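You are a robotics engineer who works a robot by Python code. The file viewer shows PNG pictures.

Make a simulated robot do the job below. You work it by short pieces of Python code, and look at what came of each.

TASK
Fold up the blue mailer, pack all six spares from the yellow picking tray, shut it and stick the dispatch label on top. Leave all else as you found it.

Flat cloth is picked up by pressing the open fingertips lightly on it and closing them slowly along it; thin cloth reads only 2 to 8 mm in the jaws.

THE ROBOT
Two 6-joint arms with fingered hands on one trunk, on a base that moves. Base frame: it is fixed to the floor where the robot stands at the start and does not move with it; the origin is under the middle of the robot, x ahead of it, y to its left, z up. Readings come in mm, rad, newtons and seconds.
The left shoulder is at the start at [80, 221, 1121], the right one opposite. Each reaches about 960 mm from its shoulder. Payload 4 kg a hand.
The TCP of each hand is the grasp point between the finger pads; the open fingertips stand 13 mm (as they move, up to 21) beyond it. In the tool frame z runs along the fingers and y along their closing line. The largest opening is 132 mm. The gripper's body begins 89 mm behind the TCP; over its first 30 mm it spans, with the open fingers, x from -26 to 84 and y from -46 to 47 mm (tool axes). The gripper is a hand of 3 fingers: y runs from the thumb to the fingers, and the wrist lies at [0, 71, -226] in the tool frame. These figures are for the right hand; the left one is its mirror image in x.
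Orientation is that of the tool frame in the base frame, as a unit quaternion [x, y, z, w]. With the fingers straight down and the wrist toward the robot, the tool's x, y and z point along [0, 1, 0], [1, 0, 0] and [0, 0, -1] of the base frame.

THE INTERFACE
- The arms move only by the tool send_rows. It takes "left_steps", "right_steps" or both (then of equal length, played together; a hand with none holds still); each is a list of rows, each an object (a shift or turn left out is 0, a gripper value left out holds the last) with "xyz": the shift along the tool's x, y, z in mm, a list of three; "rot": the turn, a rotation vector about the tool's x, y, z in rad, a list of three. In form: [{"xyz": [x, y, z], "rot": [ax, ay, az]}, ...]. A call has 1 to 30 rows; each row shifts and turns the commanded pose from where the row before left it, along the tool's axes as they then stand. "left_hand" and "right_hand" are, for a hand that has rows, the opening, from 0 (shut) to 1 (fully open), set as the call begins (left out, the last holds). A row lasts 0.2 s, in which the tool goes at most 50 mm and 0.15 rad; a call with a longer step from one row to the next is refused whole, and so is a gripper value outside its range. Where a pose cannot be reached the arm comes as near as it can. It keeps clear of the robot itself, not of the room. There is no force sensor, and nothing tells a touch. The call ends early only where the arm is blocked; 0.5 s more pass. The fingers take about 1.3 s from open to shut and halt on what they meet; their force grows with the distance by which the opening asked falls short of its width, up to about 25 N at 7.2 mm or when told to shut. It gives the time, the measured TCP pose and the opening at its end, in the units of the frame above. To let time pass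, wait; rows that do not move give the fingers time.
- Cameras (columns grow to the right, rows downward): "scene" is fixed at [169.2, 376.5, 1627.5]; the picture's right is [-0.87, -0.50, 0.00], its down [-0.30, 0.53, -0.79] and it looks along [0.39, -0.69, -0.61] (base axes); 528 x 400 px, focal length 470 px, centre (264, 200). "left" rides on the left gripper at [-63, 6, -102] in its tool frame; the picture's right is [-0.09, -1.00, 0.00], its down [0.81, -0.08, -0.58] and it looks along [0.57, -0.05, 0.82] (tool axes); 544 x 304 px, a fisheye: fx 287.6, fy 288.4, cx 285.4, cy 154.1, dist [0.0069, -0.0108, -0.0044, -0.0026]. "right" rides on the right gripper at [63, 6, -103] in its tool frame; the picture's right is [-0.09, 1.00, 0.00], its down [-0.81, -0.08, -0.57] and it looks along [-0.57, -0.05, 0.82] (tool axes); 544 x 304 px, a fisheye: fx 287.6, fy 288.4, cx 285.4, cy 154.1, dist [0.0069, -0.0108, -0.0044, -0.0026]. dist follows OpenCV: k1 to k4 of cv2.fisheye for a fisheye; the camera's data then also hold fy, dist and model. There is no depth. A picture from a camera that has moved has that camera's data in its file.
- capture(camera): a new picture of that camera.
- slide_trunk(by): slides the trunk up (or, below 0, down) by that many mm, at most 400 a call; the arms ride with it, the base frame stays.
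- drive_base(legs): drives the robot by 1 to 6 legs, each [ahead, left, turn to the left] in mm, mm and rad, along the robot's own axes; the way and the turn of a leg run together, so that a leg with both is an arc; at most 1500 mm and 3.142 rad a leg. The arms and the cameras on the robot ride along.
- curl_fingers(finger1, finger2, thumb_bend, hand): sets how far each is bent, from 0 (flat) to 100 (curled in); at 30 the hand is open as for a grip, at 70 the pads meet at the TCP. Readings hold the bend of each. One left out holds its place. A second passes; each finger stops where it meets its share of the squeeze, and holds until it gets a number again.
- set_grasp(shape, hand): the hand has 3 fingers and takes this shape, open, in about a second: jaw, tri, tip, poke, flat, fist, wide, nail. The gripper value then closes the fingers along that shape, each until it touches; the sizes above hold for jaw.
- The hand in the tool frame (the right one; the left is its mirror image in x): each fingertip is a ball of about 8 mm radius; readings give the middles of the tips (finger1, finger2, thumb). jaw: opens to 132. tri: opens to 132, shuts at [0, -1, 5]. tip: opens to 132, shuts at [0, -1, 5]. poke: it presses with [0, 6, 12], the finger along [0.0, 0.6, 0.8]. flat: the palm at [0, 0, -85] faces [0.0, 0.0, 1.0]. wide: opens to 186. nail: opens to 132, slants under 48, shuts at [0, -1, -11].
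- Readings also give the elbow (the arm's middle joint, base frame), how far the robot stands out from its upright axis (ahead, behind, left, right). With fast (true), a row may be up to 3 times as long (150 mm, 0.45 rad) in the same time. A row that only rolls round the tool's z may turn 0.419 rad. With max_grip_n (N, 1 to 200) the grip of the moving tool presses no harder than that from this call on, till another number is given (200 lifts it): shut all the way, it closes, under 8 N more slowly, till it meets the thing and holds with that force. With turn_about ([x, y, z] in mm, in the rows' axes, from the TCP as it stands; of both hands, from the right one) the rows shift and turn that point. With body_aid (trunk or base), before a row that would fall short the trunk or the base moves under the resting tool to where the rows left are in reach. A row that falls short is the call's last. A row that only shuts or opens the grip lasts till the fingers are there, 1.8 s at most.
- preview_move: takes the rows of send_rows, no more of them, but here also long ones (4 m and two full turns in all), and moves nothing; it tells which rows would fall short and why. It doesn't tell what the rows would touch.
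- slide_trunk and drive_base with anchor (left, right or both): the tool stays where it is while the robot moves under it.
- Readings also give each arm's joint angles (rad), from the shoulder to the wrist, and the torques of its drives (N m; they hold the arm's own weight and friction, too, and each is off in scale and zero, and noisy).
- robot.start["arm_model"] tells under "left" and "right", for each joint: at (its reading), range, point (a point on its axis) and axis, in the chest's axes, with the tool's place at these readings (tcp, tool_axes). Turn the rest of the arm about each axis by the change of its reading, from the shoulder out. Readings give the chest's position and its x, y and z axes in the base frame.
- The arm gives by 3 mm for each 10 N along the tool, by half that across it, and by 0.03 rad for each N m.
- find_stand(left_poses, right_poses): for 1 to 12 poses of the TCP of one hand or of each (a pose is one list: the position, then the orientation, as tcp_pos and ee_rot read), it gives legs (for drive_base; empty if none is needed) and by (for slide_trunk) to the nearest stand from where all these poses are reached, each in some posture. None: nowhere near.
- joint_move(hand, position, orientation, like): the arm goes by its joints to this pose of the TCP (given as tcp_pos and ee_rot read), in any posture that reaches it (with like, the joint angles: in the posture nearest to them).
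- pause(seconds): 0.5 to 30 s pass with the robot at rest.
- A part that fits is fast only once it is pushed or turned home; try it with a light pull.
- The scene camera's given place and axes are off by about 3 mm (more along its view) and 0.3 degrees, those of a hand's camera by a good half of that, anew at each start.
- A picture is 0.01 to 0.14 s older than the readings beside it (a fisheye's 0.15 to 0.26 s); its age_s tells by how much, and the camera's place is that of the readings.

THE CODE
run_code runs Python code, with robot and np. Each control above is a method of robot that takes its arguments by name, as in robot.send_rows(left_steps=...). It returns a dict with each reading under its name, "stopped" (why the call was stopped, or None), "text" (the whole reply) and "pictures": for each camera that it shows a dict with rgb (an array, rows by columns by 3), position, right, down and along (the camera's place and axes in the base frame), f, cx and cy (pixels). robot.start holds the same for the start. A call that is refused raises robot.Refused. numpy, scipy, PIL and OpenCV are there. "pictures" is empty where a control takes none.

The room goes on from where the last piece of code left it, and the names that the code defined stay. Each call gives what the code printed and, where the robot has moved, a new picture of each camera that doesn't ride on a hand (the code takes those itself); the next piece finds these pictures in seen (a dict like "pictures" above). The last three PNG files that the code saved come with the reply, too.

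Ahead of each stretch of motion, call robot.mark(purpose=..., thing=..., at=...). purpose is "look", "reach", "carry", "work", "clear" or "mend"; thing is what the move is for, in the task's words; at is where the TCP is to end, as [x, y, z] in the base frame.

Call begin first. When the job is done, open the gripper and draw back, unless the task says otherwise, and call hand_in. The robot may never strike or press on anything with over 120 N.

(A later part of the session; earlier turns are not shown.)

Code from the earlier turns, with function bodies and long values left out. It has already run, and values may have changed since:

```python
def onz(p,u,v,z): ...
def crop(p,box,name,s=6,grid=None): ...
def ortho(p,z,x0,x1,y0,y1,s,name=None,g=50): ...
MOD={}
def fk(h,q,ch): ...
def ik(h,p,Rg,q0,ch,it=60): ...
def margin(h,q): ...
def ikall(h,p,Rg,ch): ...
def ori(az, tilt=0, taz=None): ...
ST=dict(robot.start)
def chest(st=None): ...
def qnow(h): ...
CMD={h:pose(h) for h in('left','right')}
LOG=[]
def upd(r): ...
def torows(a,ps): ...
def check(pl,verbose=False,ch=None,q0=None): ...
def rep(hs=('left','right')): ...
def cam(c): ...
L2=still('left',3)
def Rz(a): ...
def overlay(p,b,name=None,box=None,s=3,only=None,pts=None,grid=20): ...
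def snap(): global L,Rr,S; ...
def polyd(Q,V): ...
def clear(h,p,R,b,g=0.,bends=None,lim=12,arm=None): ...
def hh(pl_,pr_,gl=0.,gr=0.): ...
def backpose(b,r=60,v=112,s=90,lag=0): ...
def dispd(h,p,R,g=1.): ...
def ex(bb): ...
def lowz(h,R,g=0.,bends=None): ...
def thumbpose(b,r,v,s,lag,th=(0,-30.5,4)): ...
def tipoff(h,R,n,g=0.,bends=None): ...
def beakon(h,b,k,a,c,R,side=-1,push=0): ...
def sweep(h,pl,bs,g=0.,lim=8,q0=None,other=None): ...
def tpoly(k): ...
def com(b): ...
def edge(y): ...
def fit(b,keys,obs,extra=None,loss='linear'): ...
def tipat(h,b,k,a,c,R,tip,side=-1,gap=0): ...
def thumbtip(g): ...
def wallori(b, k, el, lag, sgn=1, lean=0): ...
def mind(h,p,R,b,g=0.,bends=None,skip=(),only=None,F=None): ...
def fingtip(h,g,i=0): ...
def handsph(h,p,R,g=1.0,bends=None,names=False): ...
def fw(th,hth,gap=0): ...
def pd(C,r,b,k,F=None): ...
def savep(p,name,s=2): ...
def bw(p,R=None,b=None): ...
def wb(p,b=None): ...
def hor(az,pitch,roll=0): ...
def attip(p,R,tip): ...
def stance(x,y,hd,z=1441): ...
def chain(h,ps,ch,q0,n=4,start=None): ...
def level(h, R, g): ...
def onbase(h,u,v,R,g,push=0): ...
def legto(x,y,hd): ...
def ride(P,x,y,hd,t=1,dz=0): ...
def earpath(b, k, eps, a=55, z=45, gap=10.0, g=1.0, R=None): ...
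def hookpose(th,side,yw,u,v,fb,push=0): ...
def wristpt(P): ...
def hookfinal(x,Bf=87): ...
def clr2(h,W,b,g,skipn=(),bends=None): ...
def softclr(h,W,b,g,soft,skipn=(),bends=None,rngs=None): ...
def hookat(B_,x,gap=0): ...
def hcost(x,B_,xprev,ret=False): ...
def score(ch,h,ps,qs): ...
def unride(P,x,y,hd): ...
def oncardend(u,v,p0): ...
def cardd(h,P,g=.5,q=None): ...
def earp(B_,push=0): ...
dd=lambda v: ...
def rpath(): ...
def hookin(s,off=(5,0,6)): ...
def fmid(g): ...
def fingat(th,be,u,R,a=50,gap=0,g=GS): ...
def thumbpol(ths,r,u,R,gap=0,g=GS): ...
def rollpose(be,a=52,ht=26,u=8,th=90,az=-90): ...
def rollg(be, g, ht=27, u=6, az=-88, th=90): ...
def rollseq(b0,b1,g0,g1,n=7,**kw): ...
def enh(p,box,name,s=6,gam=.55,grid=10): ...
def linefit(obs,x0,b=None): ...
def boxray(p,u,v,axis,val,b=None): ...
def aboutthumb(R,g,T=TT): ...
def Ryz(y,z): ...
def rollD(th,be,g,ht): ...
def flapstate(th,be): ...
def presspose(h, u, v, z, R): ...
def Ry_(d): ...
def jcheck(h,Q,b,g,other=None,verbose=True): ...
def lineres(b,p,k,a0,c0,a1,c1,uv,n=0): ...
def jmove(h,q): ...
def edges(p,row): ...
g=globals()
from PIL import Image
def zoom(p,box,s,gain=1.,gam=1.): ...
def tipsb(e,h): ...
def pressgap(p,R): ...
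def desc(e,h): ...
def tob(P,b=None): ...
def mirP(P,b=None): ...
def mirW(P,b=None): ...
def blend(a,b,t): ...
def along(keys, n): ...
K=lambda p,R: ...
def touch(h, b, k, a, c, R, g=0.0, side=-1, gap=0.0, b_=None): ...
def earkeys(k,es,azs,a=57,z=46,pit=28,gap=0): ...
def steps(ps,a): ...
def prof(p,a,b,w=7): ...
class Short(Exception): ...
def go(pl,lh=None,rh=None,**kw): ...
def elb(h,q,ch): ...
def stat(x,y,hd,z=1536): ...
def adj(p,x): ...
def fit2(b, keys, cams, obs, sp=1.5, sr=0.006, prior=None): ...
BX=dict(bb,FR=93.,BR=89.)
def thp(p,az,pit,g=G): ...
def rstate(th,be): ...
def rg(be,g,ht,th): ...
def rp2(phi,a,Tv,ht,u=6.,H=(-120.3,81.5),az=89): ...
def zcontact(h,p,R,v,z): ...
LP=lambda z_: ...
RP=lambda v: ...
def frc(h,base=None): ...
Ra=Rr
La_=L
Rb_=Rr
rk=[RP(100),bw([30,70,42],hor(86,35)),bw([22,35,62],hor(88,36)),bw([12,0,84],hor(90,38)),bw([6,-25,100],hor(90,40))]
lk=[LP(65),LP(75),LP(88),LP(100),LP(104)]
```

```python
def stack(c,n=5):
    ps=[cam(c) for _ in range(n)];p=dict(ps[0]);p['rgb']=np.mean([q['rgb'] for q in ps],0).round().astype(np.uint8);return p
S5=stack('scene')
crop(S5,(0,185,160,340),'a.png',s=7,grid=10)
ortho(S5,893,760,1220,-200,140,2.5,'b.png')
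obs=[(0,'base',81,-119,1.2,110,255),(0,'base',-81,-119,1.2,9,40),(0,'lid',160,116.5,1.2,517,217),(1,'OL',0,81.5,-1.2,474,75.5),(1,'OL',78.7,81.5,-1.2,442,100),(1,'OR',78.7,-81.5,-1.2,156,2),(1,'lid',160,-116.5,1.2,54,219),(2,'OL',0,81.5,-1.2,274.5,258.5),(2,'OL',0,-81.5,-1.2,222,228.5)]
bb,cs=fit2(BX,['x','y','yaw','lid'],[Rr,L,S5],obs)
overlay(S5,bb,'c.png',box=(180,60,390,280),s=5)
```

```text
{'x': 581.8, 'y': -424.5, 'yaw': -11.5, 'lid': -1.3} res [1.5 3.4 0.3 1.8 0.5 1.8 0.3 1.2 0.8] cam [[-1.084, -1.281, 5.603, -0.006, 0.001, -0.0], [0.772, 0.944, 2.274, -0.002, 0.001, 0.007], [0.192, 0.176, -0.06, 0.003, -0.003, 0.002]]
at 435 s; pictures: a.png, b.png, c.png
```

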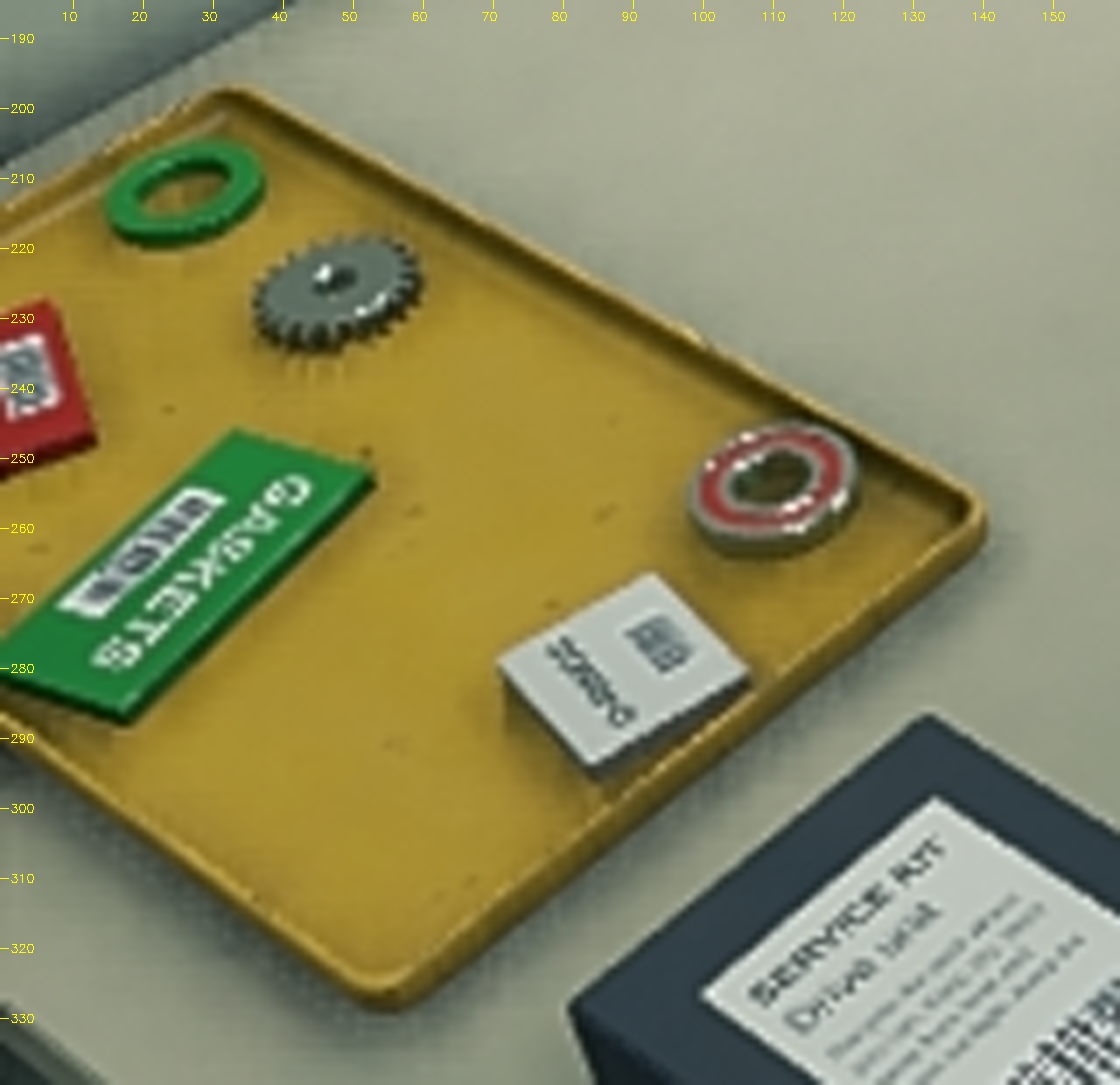

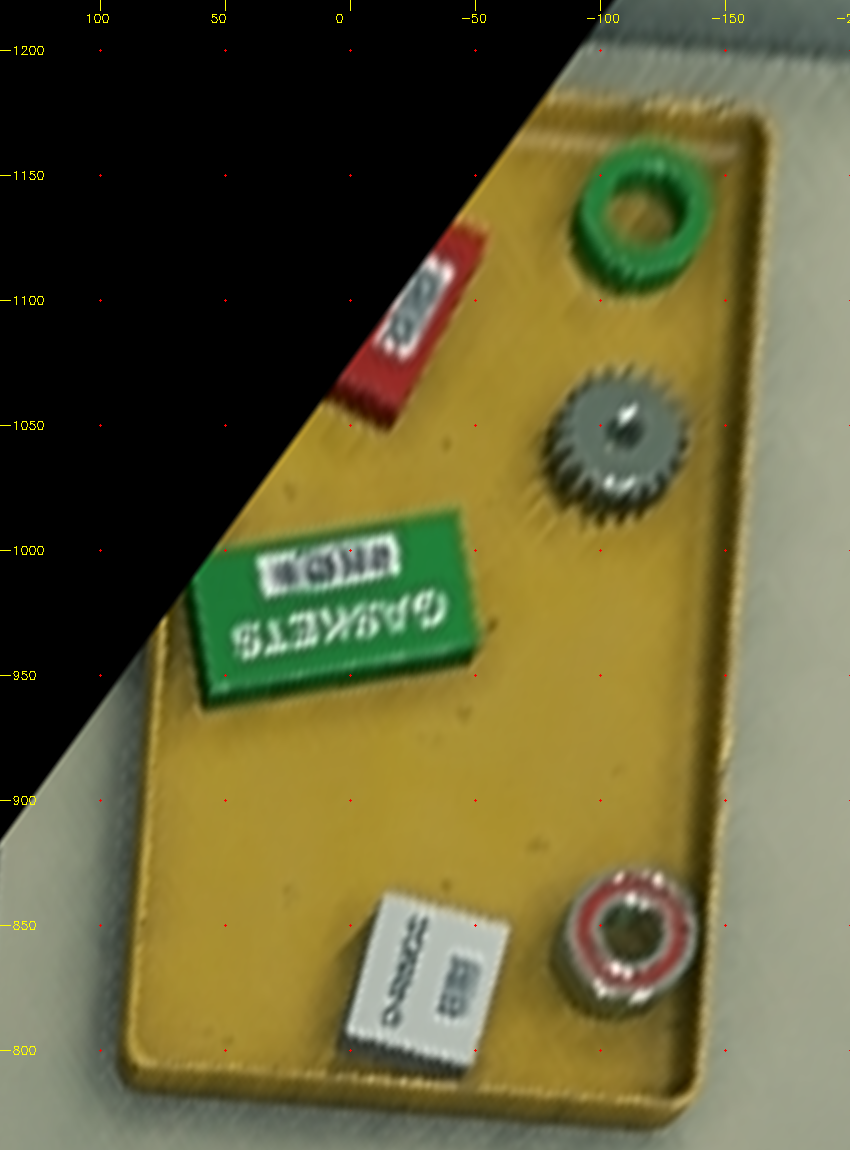

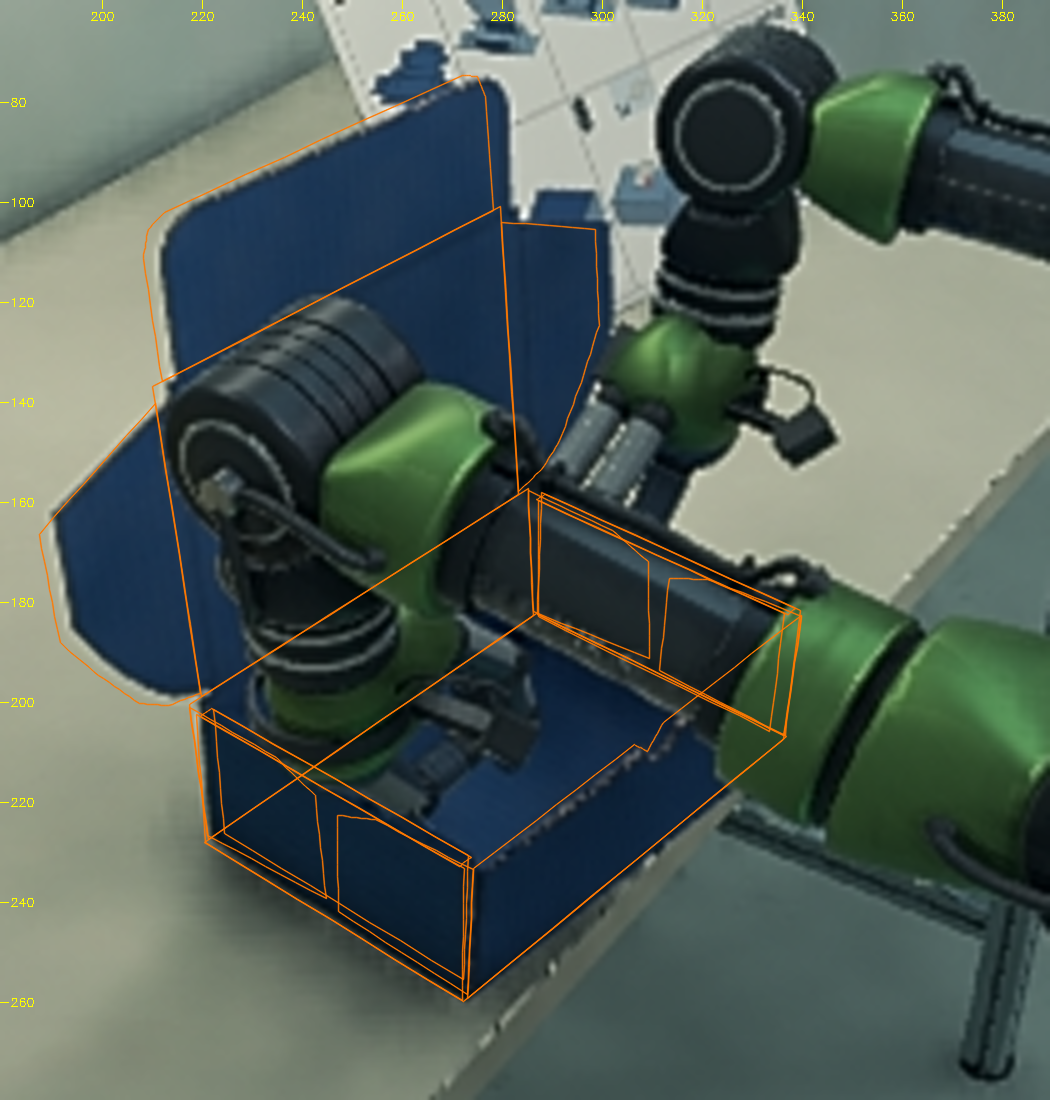

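```python
BX=dict(bb,x=580.5,lid=0.)
print([np.round(fk('left',qnow('left'),chest())[2][i]) for i in range(6)])
P_=fk('left',qnow('left'),chest())[2];print(np.linalg.norm(P_[2]-P_[1]),np.linalg.norm(P_[4]-P_[2]))
IT=dict(bearing=((842,-108),[0]),orings=((822,-26),[75,-105]),gaskets=((980,5),[9]),gear=((1047,-110),[0,-45,45]),ring=((1136,-117),[-45,-90,0,135]),red=((1105,-15),[60,-120]))
def best(h,p,Rs,c,q0=np.array([0,.6,1.,0,-1.5,0])):
    m=-9;o=None
    for i,R_ in enumerate(Rs):
        q1=q0.copy();a=np.arctan2(*(c[1].T@R_[:,1])[[1,0]]);q1[5]=a
        q,e=ik(h,np.array(p,float),R_,q1,c,it=40);mm=min(margin(h,q),q[2]-.2)-e*.02
        if mm>m:m=mm;o=(i,q)
    return m,o
def evalst(x,y,hd,z,B_,verbose=False):
    c=stance(x,y,hd,z);ms={}
    for k,(xy,azs) in IT.items():
        Rs=[ori(a) for a in azs];m,o=best('left',[*xy,897],Rs,c);m2,o2=best('left',[*xy,985],[Rs[o[0]]],c);ms[k]=min(m,m2)
        if verbose:print(k,azs[o[0]],round(m,2),round(m2,2),o[1].round(2),'elbow',fk('left',o[1],c)[2][2].round())
    for nm,p_ in(('boxL',[0,50,20]),('boxR',[0,-50,20]),('over',[-10,60,115])):
        m,o=best('left',bw(p_,None,B_),[Rz(np.radians(B_['yaw']))@ori(a,t_,0) for a in(90,-90) for t_ in([0] if nm!='over' else [10])],c);ms[nm]=m
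        if verbose:print(nm,o[0],round(m,2),o[1].round(2),'elbow',fk('left',o[1],c)[2][2].round())
    return min(ms.values()),ms
import time,itertools;t0=time.time();res=[]
for x,y,hd,z,(xb,yb) in itertools.product([250,310],[-450,-350,-250],[-30,-10,10],[1380,1460,1536],[(760,-400),(820,-400)]):
    if time.time()-t0>40:break
    m,ms=evalst(x,y,hd,z,dict(BX,x=xb,y=yb,yaw=-20));res.append((m,x,y,hd,z,xb,min(ms,key=ms.get)))
res.sort(reverse=True);print(len(res));[print(r_) for r_ in res[:12]]
```

```text
[array([ 106., -194., 1640.]), array([ 106., -194., 1536.]), array([ 224., -203., 1178.]), array([ 338., -211., 1158.]), array([ 567., -229., 1195.]), array([ 566., -235., 1125.])]
376.93155969435486 344.100752742299
108
(np.float64(-2.7469829648342827), 250, -450, -10, 1536, 820, 'ring')
(np.float64(-2.7469829648342827), 250, -450, -10, 1536, 760, 'ring')
(np.float64(-2.7806319941997146), 250, -450, -30, 1536, 820, 'bearing')
(np.float64(-2.7806319941997146), 250, -450, -30, 1536, 760, 'bearing')
(np.float64(-2.873937340184424), 250, -250, -10, 1536, 820, 'bearing')
(np.float64(-2.873937340184424), 250, -250, -10, 1536, 760, 'bearing')
(np.float64(-2.927792460710781), 310, -350, 10, 1536, 820, 'ring')
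(np.float64(-2.927792460710781), 310, -350, 10, 1536, 760, 'ring')
(np.float64(-2.9444557104767517), 250, -350, -10, 1536, 820, 'bearing')
(np.float64(-2.9444557104767517), 250, -350, -10, 1536, 760, 'bearing')
(np.float64(-2.9460926034883093), 310, -250, 10, 1536, 820, 'ring')
(np.float64(-2.9460926034883093), 310, -250, 10, 1536, 760, 'ring')
at 435 s; pictures: none, as the robot has not moved
```

```python
c=stance(250,-350,-10,1460)
for p_,az in(([842,-108,897],0),([842,-108,897],180),([1136,-117,897],0),([1136,-117,897],180),([1136,-117,897],90),([1136,-117,897],-90)):
    print(p_,az,[(np.round(q,2).tolist()) for q in ikall('left',np.array(p_,float),ori(az),c)])
```

```text
[842, -108, 897] 0 []
[842, -108, 897] 180 []
[1136, -117, 897] 0 []
[1136, -117, 897] 180 []
[1136, -117, 897] 90 []
[1136, -117, 897] -90 []
at 435 s; pictures: none, as the robot has not moved
```

```python
print(chest(),c,ori(0),MOD['left']['rng'])
q,e=ik('left',np.array([842.,-108,897]),ori(0),[0,.6,1,0,-1.5,0],c);print(q,e,fk('left',q,c)[0],fk('left',q,c)[2].round())
```

```text
(array([  16.1, -409.4, 1536. ]), array([[ 1.  ,  0.06,  0.  ],
       [-0.06,  1.  ,  0.  ],
       [-0.  , -0.  ,  1.  ]])) (array([ 248.5, -352. , 1460. ]), array([[ 0.98,  0.17,  0.  ],
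       [-0.17,  0.98, -0.  ],
       [-0.  ,  0.  ,  1.  ]])) [[ 0.  1.  0.]
 [ 1.  0.  0.]
 [ 0.  0. -1.]] [[-1.87  1.87]
 [-1.15  2.16]
 [ 0.03  2.57]
 [-2.86  2.86]
 [-2.01  2.01]
 [-3.    3.  ]]
[ 0.25  0.48  1.16 -0.06 -2.01 -0.1 ] 129.20694340236807 [ 921.67 -102.11  899.8 ] [[ 362. -148. 1564.]
 [ 362. -148. 1460.]
 [ 571. -133. 1147.]
 [ 683. -125. 1118.]
 [ 914. -109. 1136.]
 [ 889. -106. 1071.]]
at 435 s; pictures: none, as the robot has not moved
```

```python
IT=dict(bearing=((842,-108),[160,-160,180]),orings=((822,-26),[75,-105]),gaskets=((980,5),[-171]),gear=((1047,-110),[160,-160,135,-135]),ring=((1136,-117),[135,160,-160,-135]),red=((1105,-15),[-120]))
def best(h,p,Rs,c,q0=np.array([0,.6,1.,0,-1.5,0])):
    m=-9;o=None;sh=c[0]+c[1]@np.array([80,221 if h=='left' else -221,0]);aa=np.arctan2(p[1]-sh[1],p[0]-sh[0])
    for i,R_ in enumerate(Rs):
        q1=q0.copy();a=np.arctan2(R_[1,1],R_[0,1])-aa;q1[5]=np.clip((a+np.pi)%(2*np.pi)-np.pi,-2.9,2.9)
        q,e=ik(h,np.array(p,float),R_,q1,c,it=30);mm=min(margin(h,q),q[2]-.15)-e*.02
        if mm>m:m=mm;o=(i,q)
    return m,o
t0=time.time();res=[]
for x,y,hd,z,(xb,yb) in itertools.product([230,300],[-450,-330,-210],[-40,-20,0],[1400,1470,1536],[(780,-400)]):
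    if time.time()-t0>50:break
    m,ms=evalst(x,y,hd,z,dict(BX,x=xb,y=yb,yaw=-20));res.append((round(m,2),x,y,hd,z,xb,{k:round(float(v),2) for k,v in ms.items()}))
res.sort(key=lambda r_:-r_[0]);print(len(res),time.time()-t0);[print(r_) for r_ in res[:12]]
```

```text
54 7.134861946105957
(np.float64(0.2), 300, -330, -40, 1536, 780, {'bearing': 0.54, 'orings': 0.6, 'gaskets': 0.2, 'gear': 0.64, 'ring': 0.32, 'red': 0.25, 'boxL': 0.34, 'boxR': 0.54, 'over': 0.25})
(np.float64(0.16), 300, -450, -40, 1470, 780, {'bearing': 0.47, 'orings': 0.44, 'gaskets': 0.38, 'gear': 0.64, 'ring': 0.44, 'red': 0.31, 'boxL': 0.31, 'boxR': 0.16, 'over': 0.21})
(np.float64(0.09), 300, -330, -40, 1470, 780, {'bearing': 0.39, 'orings': 0.44, 'gaskets': 0.16, 'gear': 0.49, 'ring': 0.61, 'red': 0.7, 'boxL': 0.2, 'boxR': 0.39, 'over': 0.09})
(np.float64(0.01), 300, -450, -40, 1400, 780, {'bearing': 0.35, 'orings': 0.36, 'gaskets': 0.32, 'gear': 0.49, 'ring': 0.59, 'red': 0.49, 'boxL': 0.15, 'boxR': 0.01, 'over': 0.07})
(np.float64(0.01), 300, -330, -20, 1470, 780, {'bearing': 0.36, 'orings': 0.34, 'gaskets': 0.01, 'gear': 0.61, 'ring': 0.26, 'red': 0.24, 'boxL': 0.28, 'boxR': 0.44, 'over': 0.18})
(np.float64(-0.0), 300, -450, -20, 1400, 780, {'bearing': 0.3, 'orings': 0.32, 'gaskets': 0.19, 'gear': 0.41, 'ring': 0.48, 'red': 0.41, 'boxL': 0.07, 'boxR': 0.1, 'over': -0.0})
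(np.float64(-0.08), 300, -330, -20, 1400, 780, {'bearing': 0.28, 'orings': 0.17, 'gaskets': -0.08, 'gear': 0.51, 'ring': 0.57, 'red': 0.61, 'boxL': 0.13, 'boxR': 0.29, 'over': 0.03})
(np.float64(-0.25), 300, -210, -20, 1470, 780, {'bearing': 0.44, 'orings': 0.15, 'gaskets': -0.25, 'gear': 0.59, 'ring': 0.16, 'red': 0.3, 'boxL': 0.47, 'boxR': 0.62, 'over': 0.36})
(np.float64(-0.33), 300, -210, -20, 1400, 780, {'bearing': 0.35, 'orings': -0.04, 'gaskets': -0.33, 'gear': 0.44, 'ring': 0.56, 'red': 0.5, 'boxL': 0.31, 'boxR': 0.46, 'over': 0.2})
(np.float64(-0.47), 230, -210, -20, 1400, 780, {'bearing': 0.33, 'orings': 0.05, 'gaskets': -0.24, 'gear': 0.59, 'ring': -0.47, 'red': -0.16, 'boxL': 0.32, 'boxR': 0.46, 'over': 0.21})
(np.float64(-0.48), 230, -330, -40, 1400, 780, {'bearing': 0.35, 'orings': 0.25, 'gaskets': 0.08, 'gear': 0.46, 'ring': 0.44, 'red': 0.39, 'boxL': 0.03, 'boxR': 0.19, 'over': -0.48})
(np.float64(-0.53), 300, -330, -40, 1400, 780, {'bearing': 0.25, 'orings': 0.25, 'gaskets': 0.12, 'gear': 0.44, 'ring': 0.5, 'red': 0.57, 'boxL': 0.04, 'boxR': 0.23, 'over': -0.53})
at 435 s; pictures: none, as the robot has not moved
```

```python
Image.fromarray(np.vstack([np.hstack([g[k]['rgb'] for k in ks]) for ks in (['S0','S1','S2'],['S3','Sa','S'])])).save('a.png')
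Image.fromarray(zoom(L2,(0,0,300,304),3.5,1.3,.7)).save('b.png')
print([(e.get('time'),e['robot x, y, heading'],e['stands out']) for e in LOG if 'stands out' in e][::6])
print(L2['position'],robot.start['stands out'])
```

```text
[(5.5, [-0.9, -0.3, -0.0], [552.0, 290.0, 486.0, 296.0]), (24.9, [39.5, -362.8, 0.003], [552.0, 290.0, 486.0, 297.0]), (44.1, [60.9, -370.5, -0.233], [694.0, 290.0, 511.0, 334.0]), (59.8, [60.9, -370.5, -0.233], [650.0, 290.0, 499.0, 314.0]), (70.6, [60.9, -370.5, -0.233], [552.0, 290.0, 448.0, 309.0]), (86.2, [60.9, -370.5, -0.233], [611.0, 290.0, 301.0, 312.0]), (113.1, [60.9, -370.5, -0.233], [568.0, 290.0, 301.0, 318.0]), (123.6, [68.0, -426.3, 0.162], [606.0, 290.0, 322.0, 318.0]), (144.9, [68.0, -426.3, 0.162], [606.0, 290.0, 319.0, 318.0]), (155.3, [68.0, -426.3, 0.162], [650.0, 290.0, 469.0, 450.0]), (176.5, [68.0, -426.3, 0.162], [651.0, 290.0, 299.0, 451.0]), (188.4, [68.0, -426.3, 0.162], [651.0, 290.0, 379.0, 452.0]), (205.2, [68.0, -426.3, 0.162], [651.0, 290.0, 294.0, 451.0]), (218.3, [68.0, -426.3, 0.162], [651.0, 290.0, 293.0, 451.0]), (228.6, [68.0, -426.2, 0.162], [650.0, 290.0, 317.0, 452.0]), (235.1, [68.0, -426.3, 0.162], [651.0, 290.0, 317.0, 452.0]), (245.8, [68.0, -426.3, 0.162], [589.0, 290.0, 317.0, 309.0]), (255.9, [68.0, -426.3, 0.162], [576.0, 290.0, 317.0, 299.0]), (281.6, [68.0, -426.3, 0.162], [591.0, 290.0, 316.0, 308.0]), (309.4, [68.0, -426.2, 0.162], [590.0, 290.0, 317.0, 359.0]), (343.8, [9.0, -411.7, -0.062], [631.0, 290.0, 307.0, 439.0]), (362.4, [9.0, -411.8, -0.062], [631.0, 290.0, 308.0, 303.0]), (377.3, [9.0, -411.8, -0.062], [619.0, 290.0, 311.0, 310.0]), (395.3, [8.9, -411.8, -0.062], [623.0, 290.0, 295.0, 311.0]), (427.7, [8.9, -411.8, -0.062], [593.0, 290.0, 294.0, 304.0])]
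[ 527.3    9.5 1175.9] [807.0, 290.0, 292.0, 297.0]
at 435 s; pictures: a.png, b.png
```

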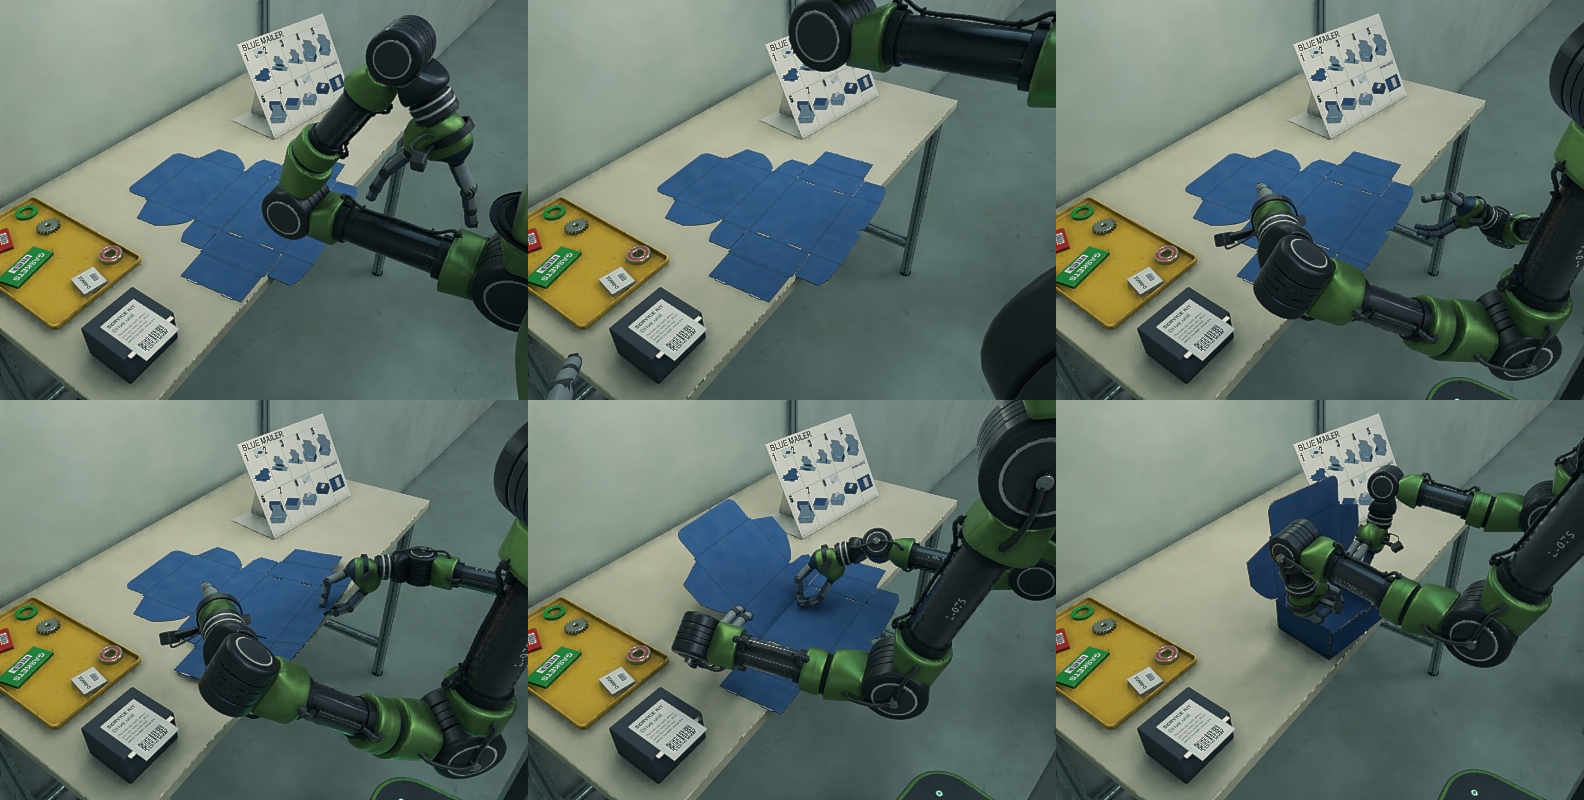

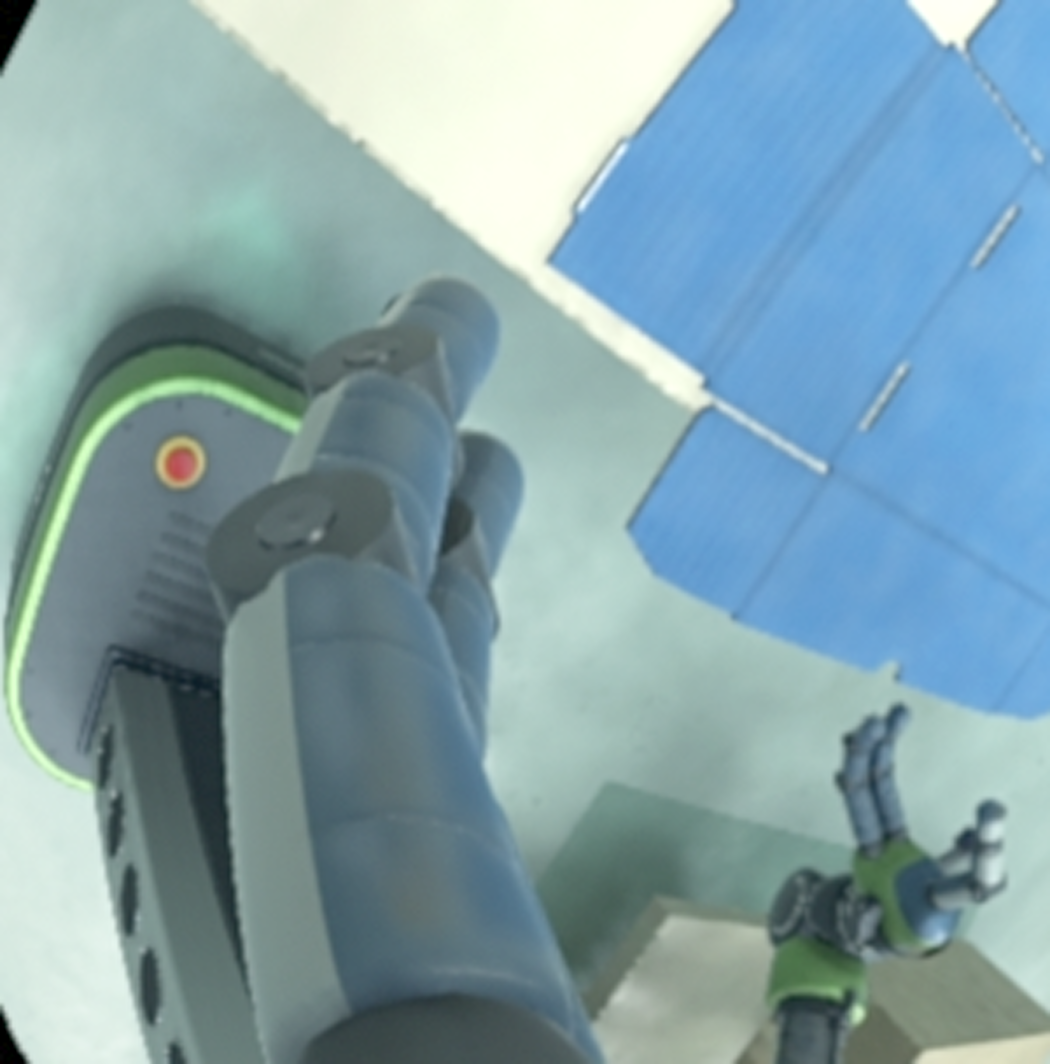

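```python
B2=dict(BX,x=755.,y=-415.,yaw=-5.)
IT=dict(bearing=((842,-108),[172]),oringsP=((822,-26),[75]),oringsN=((822,-26),[-105]),gaskets=((980,5),[-171]),gear=((1047,-110),[165]),ring=((1136,-117),[135]),redP=((1105,-15),[150]),redN=((1105,-15),[-120]))
def evalst(x,y,hd,z,B_,verbose=False):
    c=stance(x,y,hd,z);ms={}
    for k,(xy,azs) in IT.items():
        Rs=[ori(a) for a in azs];m,o=best('left',[*xy,897],Rs,c);m2,o2=best('left',[*xy,985],[Rs[o[0]]],c);ms[k]=min(m,m2)
        if verbose:print(k,round(m,2),round(m2,2),o[1].round(2),'elbow',fk('left',o[1],c)[2][2].round(),elb('left',o[1],c).round())
    for a in(105,-95):
      for nm,p_ in(('L',[-35,50,20]),('R',[-35,-50,20]),('over',[-20,0,120])):
        m,o=best('left',bw(p_,None,B_),[Rz(np.radians(B_['yaw']))@ori(a)],c);ms[nm+str(a)]=m
        if verbose:print(nm,a,round(m,2),o[1].round(2),'elbow',fk('left',o[1],c)[2][2].round(),elb('left',o[1],c).round())
    return ms
res=[]
for x,y,hd,z in itertools.product([260,290,320],[-420,-360,-300],[-50,-40,-30],[1490,1536,1575]):
    ms=evalst(x,y,hd,z,B2);mP=min(v for k,v in ms.items() if not(k.endswith('N') or k.endswith('-95')));mN=min(v for k,v in ms.items() if not k.endswith('P'));res.append((round(mP,2),round(mN,2),x,y,hd,z))
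for i in(0,1):
    res.sort(key=lambda r_:-r_[i]);print([tuple(float(v) for v in r_) for r_ in res[:6]])
evalst(*res[0][2:],B2,True)
```

```text
[(-1.12, -1.58, 320.0, -300.0, -30.0, 1575.0), (-1.32, -1.34, 290.0, -300.0, -40.0, 1575.0), (-1.4, -1.39, 260.0, -300.0, -50.0, 1575.0), (-1.43, -1.86, 260.0, -360.0, -40.0, 1575.0), (-1.48, -1.48, 290.0, -300.0, -30.0, 1575.0), (-1.51, -1.62, 260.0, -300.0, -30.0, 1536.0)]
[(-3.13, -0.6, 320.0, -420.0, -50.0, 1536.0), (-2.72, -0.67, 290.0, -420.0, -50.0, 1536.0), (-2.12, -0.68, 320.0, -420.0, -50.0, 1575.0), (-2.21, -0.9, 320.0, -360.0, -50.0, 1575.0), (-2.57, -0.92, 290.0, -420.0, -40.0, 1536.0), (-3.39, -0.96, 260.0, -420.0, -50.0, 1490.0)]
bearing 0.19 0.2 [ 1.67 -0.12  1.69  0.59 -1.18  2.08] elbow [ 534. -343. 1160.] [  78.  215. -376.]
oringsP -0.87 -3.13 [ 1.77  0.31  1.18  0.3  -2.01  0.48] elbow [ 630. -222. 1190.] [  47.  368. -346.]
oringsN 0.25 0.25 [ 1.62 -0.05  1.62 -0.42 -1.   -2.45] elbow [ 552. -326. 1160.] [  77.  241. -376.]
gaskets 0.26 0.27 [ 1.6   0.35  1.11  0.46 -0.9   2.39] elbow [ 660. -230. 1197.] [  72.  385. -339.]
gear 0.48 0.48 [ 1.38  0.37  1.08  0.56 -0.99  2.17] elbow [ 686. -256. 1200.] [ 109.  389. -336.]
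ring -0.17 0.53 [ 1.33  0.77  0.43  0.73 -1.08  1.59] elbow [ 795. -211. 1293.] [ 145.  501. -243.]
redP -0.14 0.38 [ 1.49  0.69  0.6   0.69 -1.06  1.74] elbow [ 756. -184. 1272.] [  99.  488. -264.]
redN -0.18 0.54 [ 1.33  0.94  0.05 -0.79 -0.51 -1.95] elbow [ 829. -195. 1346.] [ 154.  537. -190.]
L 105 0.44 [ 1.14 -0.53  2.02  0.69 -1.57  1.45] elbow [ 386. -380. 1194.] [  11.   79. -342.]
R 105 0.54 [ 0.57 -0.55  2.03  0.66 -1.2   1.9 ] elbow [ 382. -290. 1196.] [ -60.  134. -340.]
over 105 0.25 [ 0.85 -0.53  2.31  0.68 -1.61  1.86] elbow [ 381. -336. 1193.] [ -26.  103. -343.]
L -95 0.28 [ 0.39 -0.49  1.99 -0.67 -1.72 -1.29] elbow [ 412. -273. 1187.] [ -54.  168. -349.]
R -95 0.03 [ 0.01 -0.34  1.89 -0.57 -1.98 -1.01] elbow [ 480. -273. 1170.] [ -10.  220. -366.]
over -95 -0.6 [ 0.21 -0.38  2.22 -0.71 -2.01 -1.37] elbow [ 454. -275. 1174.] [ -25.  199. -362.]
at 435 s; pictures: none, as the robot has not moved
```

```python
e0=[e for e in LOG if 'time' in e and 44<e['time']<100][0];bx0=e0['robot x, y, heading']
for z_ in(200,250,300):
    print(z_,[(Rz(-bx0[2])@(onz(L2,u/3.5,v/3.5,z_)-[bx0[0],bx0[1],0]))[:2].round().tolist() for u,v in[(110,415),(60,500),(290,420),(10,680),(112,652),(215,680),(82,745)]])
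def best(h,p,Rs,c,q0=np.array([0,.6,1.,0,-1.5,0])):
    m=-9;o=None;sh=c[0]+c[1]@np.array([80,221 if h=='left' else -221,0]);aa=np.arctan2(p[1]-sh[1],p[0]-sh[0])
    for i,R_ in enumerate(Rs):
        q1=q0.copy();a=np.arctan2(R_[1,1],R_[0,1])-aa;q1[5]=np.clip((a+np.pi)%(2*np.pi)-np.pi,-2.9,2.9)
        q,e=ik(h,np.array(p,float),R_,q1,c,it=22);E=elb(h,q,c);mm=min(margin(h,q),q[2]-.15,(np.hypot(E[0],E[1])-150)/200)-e*.02
        if mm>m:m=mm;o=(i,q)
    return m,o
IT.pop('oringsP');IT.pop('redN')
from scipy.optimize import differential_evolution
def obj(x):
    ms=evalst(*x[:4],dict(BX,x=x[4],y=x[5],yaw=x[6]));return -min(v for k,v in ms.items() if k!='R-95')
rng=np.random.default_rng(0);lo=np.array([230,-520,-50,1400,740,-470,-25]);hi=np.array([380,-200,20,1575,930,-370,10])
t0=time.time();res=[]
while time.time()-t0<45:
    if len(res)<120:x=lo+(hi-lo)*rng.random(7)
    else:
        res.sort(key=lambda r_:r_[0]);x=np.clip(res[rng.integers(5)][1]+(hi-lo)*.1*rng.standard_normal(7),lo,hi)
    res.append((obj(x),x))
res.sort(key=lambda r_:r_[0]);print(len(res));[print(round(-r_[0],2),r_[1].round()) for r_ in res[:8]]
x=res[0][1];evalst(*x[:4],dict(BX,x=x[4],y=x[5],yaw=x[6]),True)
```

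```text
200 [[71.0, 238.0], [-29.0, 232.0], [184.0, 80.0], [-234.0, 177.0], [-136.0, 88.0], [-99.0, -38.0], [-258.0, 60.0]]
250 [[86.0, 251.0], [-9.0, 244.0], [193.0, 101.0], [-203.0, 193.0], [-110.0, 108.0], [-75.0, -11.0], [-226.0, 81.0]]
300 [[101.0, 263.0], [11.0, 257.0], [203.0, 121.0], [-172.0, 208.0], [-84.0, 128.0], [-51.0, 15.0], [-194.0, 103.0]]
733
0.18 [ 353. -418.  -46. 1547.  924. -450.  -24.]
0.18 [ 362. -402.  -48. 1548.  930. -436.  -23.]
0.18 [ 380. -435.  -45. 1551.  930. -445.  -25.]
0.18 [ 364. -407.  -47. 1556.  921. -444.  -21.]
0.18 [ 380. -443.  -35. 1549.  920. -461.  -25.]
0.17 [ 350. -403.  -50. 1538.  930. -435.  -21.]
0.17 [ 380. -418.  -45. 1549.  930. -437.  -25.]
0.17 [ 349. -407.  -49. 1535.  930. -451.  -23.]
bearing 0.24 0.24 [ 1.63 -0.19  1.73  0.61 -1.17  2.04] elbow [ 541. -348. 1172.] [  80.  186. -375.]
oringsN 0.3 0.3 [ 1.57 -0.13  1.67 -0.42 -0.96 -2.46] elbow [ 557. -330. 1171.] [  77.  211. -376.]
gaskets 0.32 0.32 [ 1.55  0.26  1.21  0.46 -0.92  2.38] elbow [ 662. -233. 1194.] [  81.  353. -353.]
gear 0.55 0.55 [ 1.31  0.27  1.19  0.56 -1.    2.17] elbow [ 685. -255. 1197.] [ 112.  354. -350.]
ring 0.18 0.61 [ 1.26  0.78  0.33  0.79 -1.02  1.5 ] elbow [ 825. -194. 1307.] [ 166.  498. -239.]
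redP 0.29 0.44 [ 1.43  0.68  0.56  0.72 -1.03  1.69] elbow [ 780. -168. 1279.] [ 115.  483. -268.]
L 105 0.34 [ 0.81 -0.05  1.61  0.69 -1.67  1.44] elbow [ 582. -323. 1171.] [  90.  234. -376.]
R 105 0.38 [ 0.53 -0.13  1.69  0.69 -1.49  1.65] elbow [ 554. -320. 1171.] [  68.  215. -376.]
over 105 0.21 [ 0.67 -0.06  1.9   0.72 -1.79  1.74] elbow [ 581. -325. 1171.] [  91.  231. -376.]
L -95 0.41 [ 0.41 -0.11  1.66 -0.7  -1.49 -1.65] elbow [ 563. -322. 1170.] [  76.  220. -377.]
R -95 0.33 [ 0.13 -0.08  1.63 -0.69 -1.67 -1.43] elbow [ 572. -329. 1171.] [  87.  222. -376.]
over -95 0.21 [ 0.27 -0.05  1.9  -0.72 -1.8  -1.73] elbow [ 580. -332. 1171.] [  94.  226. -376.]
at 435 s; pictures: none, as the robot has not moved
```

```python
def colgap(E): return np.hypot(max(0,E[0]+60,-260-E[0]),max(0,abs(E[1])-120))-70
def best(h,p,Rs,c,q0=np.array([0,.6,1.,0,-1.5,0])):
    m=-9;o=None;sh=c[0]+c[1]@np.array([80,221 if h=='left' else -221,0]);aa=np.arctan2(p[1]-sh[1],p[0]-sh[0])
    for i,R_ in enumerate(Rs):
        q1=q0.copy();a=np.arctan2(R_[1,1],R_[0,1])-aa;q1[5]=np.clip((a+np.pi)%(2*np.pi)-np.pi,-2.9,2.9);q1[0]=np.clip((aa-np.arctan2(c[1][1,0],c[1][0,0]))*(1 if h=='left' else -1),-1.7,1.7)
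        q,e=ik(h,np.array(p,float),R_,q1,c,it=22);E=elb(h,q,c);mm=min(margin(h,q),q[2]-.15,colgap(E)/200)-e*.02
        if mm>m:m=mm;o=(i,q)
    return m,o
def evalst(x,y,hd,z,B_,verbose=False):
    c=stance(x,y,hd,z);ms={}
    for k,(xy,azs) in IT.items():
        Rs=[ori(a) for a in azs];m,o=best('left',[*xy,897],Rs,c);ms[k]=m
        if verbose:print(k,round(m,2),o[1].round(2),'elbow',fk('left',o[1],c)[2][2].round(),elb('left',o[1],c).round())
    for a,nm,p_,t_ in((85,'L',[-25,45,20],0),(85,'R',[-35,-50,20],0),(100,'over',[-10,90,115],12),(-95,'L',[25,45,20],0),(-95,'over',[0,80,115],12)):
        m,o=best('left',bw(p_,None,B_),[Rz(np.radians(B_['yaw']))@ori(a,t_,0)],c);ms[nm+str(a)]=m
        if verbose:print(nm,a,round(m,2),o[1].round(2),'elbow',fk('left',o[1],c)[2][2].round(),elb('left',o[1],c).round())
    return ms
IT['ring']=((1136,-117),[150])
for xb in(780,850):
    obj=lambda x:-min(evalst(*x[:4],dict(BX,x=xb,y=x[4],yaw=x[5])).values())
    lo=np.array([230,-560,-60,1400,-460,-25]);hi=np.array([370,-200,20,1575,-390,5]);t0=time.time();res=[]
    while time.time()-t0<25:
        if len(res)<100:x=lo+(hi-lo)*rng.random(6)
        else:
            res.sort(key=lambda r_:r_[0]);x=np.clip(res[rng.integers(4)][1]+(hi-lo)*.1*rng.standard_normal(6),lo,hi)
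        res.append((obj(x),x))
    res.sort(key=lambda r_:r_[0]);print(xb,len(res));[print(round(-r_[0],2),r_[1].round()) for r_ in res[:4]]
    x=res[0][1];evalst(*x[:4],dict(BX,x=xb,y=x[4],yaw=x[5]),True)
```

```text
780 752
0.24 [ 317. -359.  -33. 1521. -424.  -25.]
0.23 [ 297. -340.  -40. 1515. -420.  -23.]
0.23 [ 299. -332.  -39. 1523. -404.  -23.]
0.22 [ 318. -351.  -33. 1527. -430.  -22.]
bearing 0.29 [ 0.98 -0.22  1.83  0.4  -1.03  2.48] elbow [ 458. -236. 1148.] [  52.  183. -374.]
oringsN 0.43 [ 0.95 -0.14  1.76 -0.58 -1.21 -2.12] elbow [ 485. -223. 1145.] [  69.  208. -376.]
gaskets 0.27 [ 1.05  0.22  1.33  0.26 -0.9   2.73] elbow [ 606. -162. 1165.] [ 138.  325. -357.]
gear 0.53 [ 0.83  0.33  1.19  0.41 -0.93  2.48] elbow [ 650. -178. 1179.] [ 183.  336. -342.]
ring 0.34 [ 0.8   0.74  0.5   0.66 -0.8   2.03] elbow [ 772. -153. 1271.] [ 272.  423. -251.]
redP 0.3 [ 0.98  0.76  0.45  0.72 -0.89  1.83] elbow [ 762. -102. 1278.] [ 236.  459. -244.]
L 85 0.24 [ 0.28 -0.15  1.78  0.69 -1.77  1.43] elbow [ 483. -212. 1145.] [  61.  216. -376.]
R 85 0.4 [-0.02 -0.17  1.8   0.7  -1.57  1.66] elbow [ 477. -202. 1146.] [  51.  221. -376.]
over 100 0.26 [ 0.45 -0.23  2.11  0.77 -1.74  1.54] elbow [ 450. -211. 1148.] [  33.  199. -373.]
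L -95 0.28 [-0.12 -0.02  1.65 -0.7  -1.73 -1.48] elbow [ 522. -236. 1146.] [ 106.  217. -375.]
over -95 0.28 [-0.07 -0.21  2.1  -0.75 -1.72 -1.56] elbow [ 466. -192. 1147.] [  36.  224. -374.]
850 814
0.32 [ 313. -256.  -60. 1568. -417.  -25.]
0.32 [ 299. -259.  -60. 1549. -445.  -25.]
0.31 [ 311. -248.  -60. 1568. -404.  -22.]
0.31 [ 311. -246.  -60. 1575. -410.  -22.]
bearing 0.32 [ 1.5  -0.31  1.77  0.48 -0.91  2.35] elbow [ 472. -247. 1199.] [  72.  143. -368.]
oringsN 0.36 [ 1.46 -0.23  1.7  -0.61 -1.07 -2.07] elbow [ 497. -233. 1194.] [  72.  173. -373.]
gaskets 0.32 [ 1.55  0.14  1.31  0.31 -0.81  2.65] elbow [ 618. -170. 1202.] [  79.  309. -366.]
gear 0.56 [ 1.31  0.23  1.19  0.45 -0.85  2.41] elbow [ 658. -180. 1211.] [ 109.  338. -356.]
ring 0.45 [ 1.28  0.6   0.6   0.68 -0.78  1.99] elbow [ 778. -154. 1281.] [ 147.  455. -287.]
redP 0.39 [ 1.47  0.63  0.55  0.74 -0.88  1.78] elbow [ 770. -106. 1288.] [ 102.  472. -279.]
L 85 0.33 [ 0.78 -0.06  1.56  0.67 -1.68  1.32] elbow [ 555. -217. 1191.] [  88.  231. -376.]
R 85 0.5 [ 0.5  -0.1   1.59  0.7  -1.51  1.54] elbow [ 542. -213. 1191.] [  78.  221. -377.]
over 100 0.35 [ 0.94 -0.18  1.92  0.76 -1.66  1.44] elbow [ 513. -210. 1192.] [  61.  198. -376.]
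L -95 0.43 [ 0.4   0.05  1.43 -0.69 -1.58 -1.42] elbow [ 586. -246. 1195.] [ 129.  243. -372.]
over -95 0.37 [ 0.46 -0.17  1.92 -0.73 -1.59 -1.51] elbow [ 519. -198. 1192.] [  54.  209. -376.]
at 435 s; pictures: none, as the robot has not moved
```

```python
BX.update(SL=90,IL=91)
Rg_=Ry_(-20)@hor(-89,76)
lk=along([CMD['left'],bw([-25,103,116],Ry_(-8)@hor(-90,58)),bw([-16,126,108],Ry_(-18)@hor(-89,72))],6)+along([bw([-16,126,108],Ry_(-18)@hor(-89,72)),bw([0,125.5,50],Rg_)],3)
def onbase_(p,R):
    bx,by,bh=ST['robot x, y, heading'];return Rz(bh)@np.array(p,float)+[bx,by,0],Rz(bh)@R
PARK=onbase_([440,-300,1075],hor(62,35))
rk=along([CMD['right'],bw([-5,-90,135],hor(86,38)),PARK],9)
pl={'left':lk,'right':rk};check(pl);print(steps(lk,CMD['left']),steps(rk,CMD['right']))
for P,Q,g_ in zip(lk,rk,[0,0,.05,.1,.15,.2,.3,.3,.3]):print(clear('left',*P,BX,g_,lim=10),clear('right',*Q,BX,0.,lim=20),hh(P,Q,g_,0.))
print(robot.preview_move(right_steps=torows(CMD['right'],rk),left_steps=torows(CMD['left'],lk))['text'][:200])
```

```text
left rows 9 margin 0.29 err 0.0 jump 0.08 |q6|min 1.35 elbow zmin 1168 q [-0.18  0.13  1.51 -0.48 -1.35 -1.39]
right rows 9 margin 0.00 err 0.0 jump 0.11 |q6|min 1.68 elbow zmin 1160 q [ 0.62 -0.03  2.01  0.29 -2.   -1.59]
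(np.float64(20.1), np.float64(0.094)) (np.float64(37.6), np.float64(0.046))
[] [] (123, 'f2m', 'f1d')
[] [] (161, 'f2m', 'f1tip')
[] [] (196, 'f1m', 'f1tip')
[] [] (233, 'f1m', 'f1tip')
[] [] (269, 'f1p', 'f1tip')
[] [] (306, 'f1p', 'f1tip')
[] [] (336, 'wrist', 'f1m')
[] [] (358, 'wrist', 'f1m')
[] [] (382, 'wrist', 'f1m')
every row is in reach
left fingertips at the last pose, as now bent (base frame): [[596.0, -300.0, 923.0], [618.0, -307.0, 932.0], [604.0, -307.0, 934.0]]
right fingertips at the last pose, as now ben
at 438 s; pictures: scene
```

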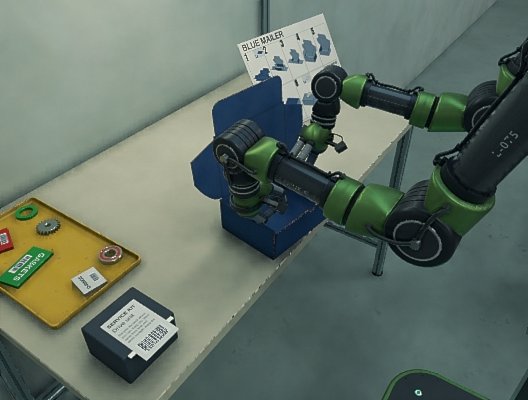

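```python
PARK=onbase_([500,-290,1060],hor(55,28))
rk=along([CMD['right'],bw([0,-90,138],hor(84,36)),PARK],9);pl={'left':lk,'right':rk};check(pl)
print([clear('right',*Q,BX,0.,lim=20) for Q in rk],steps(rk,CMD['right']))
robot.mark(purpose='reach',thing='left wall of the blue mailer',at=[float(x) for x in lk[-1][0]])
go(pl,lh=.3);snap();overlay(L,BX,'l.png',s=2);print(tipsb(LOG[-1],'left').round(1))
```

```text
left rows 9 margin 0.29 err 0.0 jump 0.08 |q6|min 1.35 elbow zmin 1168 q [-0.18  0.13  1.51 -0.48 -1.35 -1.39]
right rows 9 margin 0.17 err 0.0 jump 0.09 |q6|min 1.67 elbow zmin 1162 q [ 0.57  0.02  1.86  0.4  -1.84 -1.42]
[[], [], [], [], [], [], [], [], []] (np.float64(34.2), np.float64(0.063))
left tcp [ 607.1 -302.7  930.9] dev [ 1.6 -1.2 -1.9] rotdev [-0.006, -0.005, -0.002] grip 38.5 q [-0.19  0.13  1.51 -0.48 -1.34 -1.38]
right tcp [ 488.3 -732.8 1059.2] dev [-1.7 -0.6 -0.8] rotdev [-0.003, 0.003, 0.006] grip 0.0 q [ 0.58  0.01  1.87  0.4  -1.85 -1.43]
[[ -9.7  95.8  45.9]
 [ 12.2  95.6  54.3]
 [  4.8 150.9  38.1]]
at 441 s; pictures: scene, l.png
```

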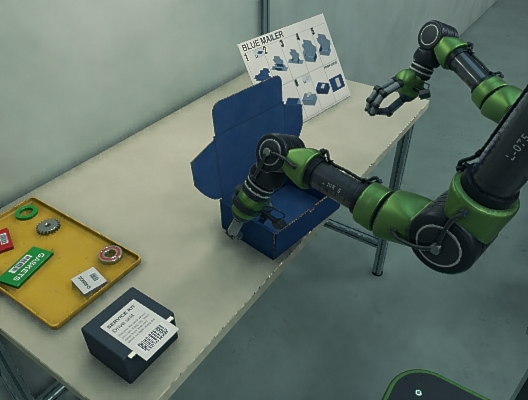

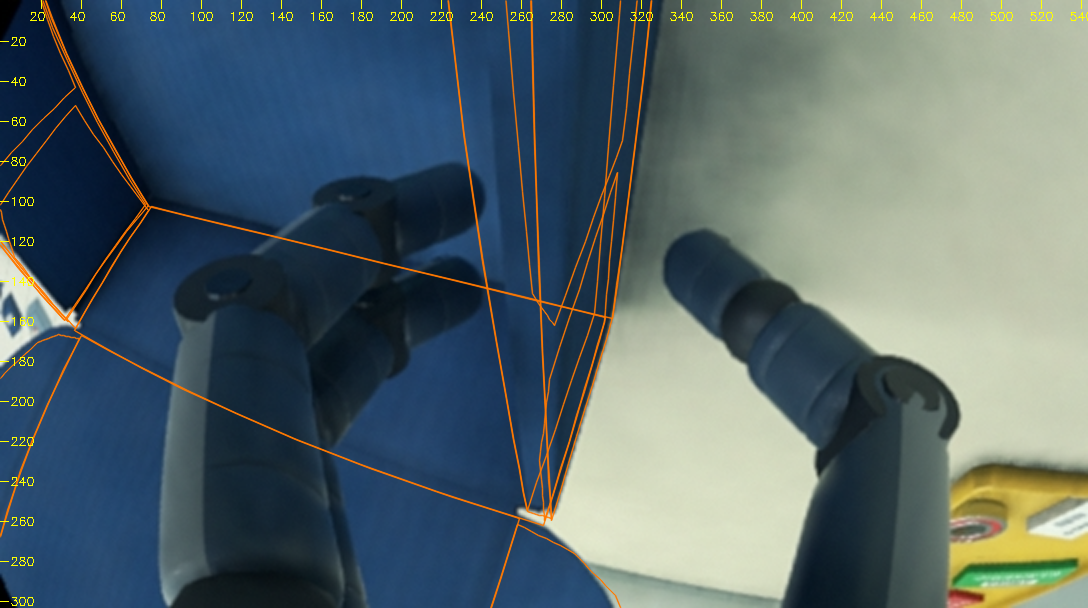

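```python
B2=dict(BX,x=782.,y=-420.,yaw=-20.)
bx,by,bh=ST['robot x, y, heading'];dth=np.radians(B2['yaw']-BX['yaw']);nb=Rz(dth)@np.array([bx-BX['x'],by-BX['y'],0])+[B2['x'],B2['y'],0];hd=np.degrees(bh+dth);print(nb,hd,legto(nb[0],nb[1],hd))
for t in(.5,1):print(cardd('right',ride(CMD['right'],nb[0],nb[1],hd,t),0.))
robot.mark(purpose='carry',thing='blue mailer, further back on the table',at=[float(x) for x in ride(CMD['left'],nb[0],nb[1],hd)[0]])
go({'left':[CMD['left']]},lh=0.,max_grip_n=200)
def drive(x,y,hd,anchor=None):
    b0=np.array(ST['robot x, y, heading']);kw={'anchor':anchor} if anchor else {}
    r=upd(robot.drive_base(legs=[legto(x,y,hd)],**kw));b1=np.array(ST['robot x, y, heading'])
    print([l for l in r['text'].split('\n') if not l.startswith(('left','right','chest'))]);Rd=Rz(b1[2]-b0[2]);mv=lambda p:Rd@(p-[b0[0],b0[1],0])+[b1[0],b1[1],0]
    for h in('left','right'):
        if anchor not in(h,'both'):CMD[h]=(mv(CMD[h][0]),Rd@CMD[h][1])
    rep();return mv,np.degrees(b1[2]-b0[2])
mv,dy=drive(nb[0],nb[1],hd)
p_=mv(np.array([BX['x'],BX['y'],0]));BX.update(x=p_[0],y=p_[1],yaw=BX['yaw']+dy)
snap();overlay(L,BX,'l.png',s=2);overlay(Rr,BX,'r.png',s=2);overlay(S,BX,'a.png',box=(100,40,330,270),s=4)
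```

```text
[ 218.67 -322.88    0.  ] -12.065807554965975 [203.75851886868278, 101.74422801110207, -0.14858806874616295]
259.4291081214949
198.25045597327855
left tcp [ 607.2 -303.9  929.6] dev [ 1.7 -2.4 -3.2] rotdev [-0.004, -0.005, 0.001] grip 4.8 q [-0.18  0.13  1.51 -0.48 -1.34 -1.38]
['time: 446.0', 'trunk travel left (down, up): [-789.0, 51.0]', 'robot x, y, heading: [227.5, -341.4, -0.215]', 'stands out: [608.0, 290.0, 303.0, 493.0]']
left tcp [ 830.1 -321.7  931.1] dev [-3.7  1.6 -1.7] rotdev [-0.005, -0.004, 0.002] grip 5.0 q [-0.18  0.13  1.51 -0.48 -1.34 -1.38]
right tcp [ 646.  -729.9 1060.5] dev [-8.   1.5  0.5] rotdev [-0.0, -0.002, -0.001] grip 0.0 q [ 0.58  0.01  1.87  0.4  -1.84 -1.43]
at 446 s; pictures: scene, l.png, r.png, a.png
```

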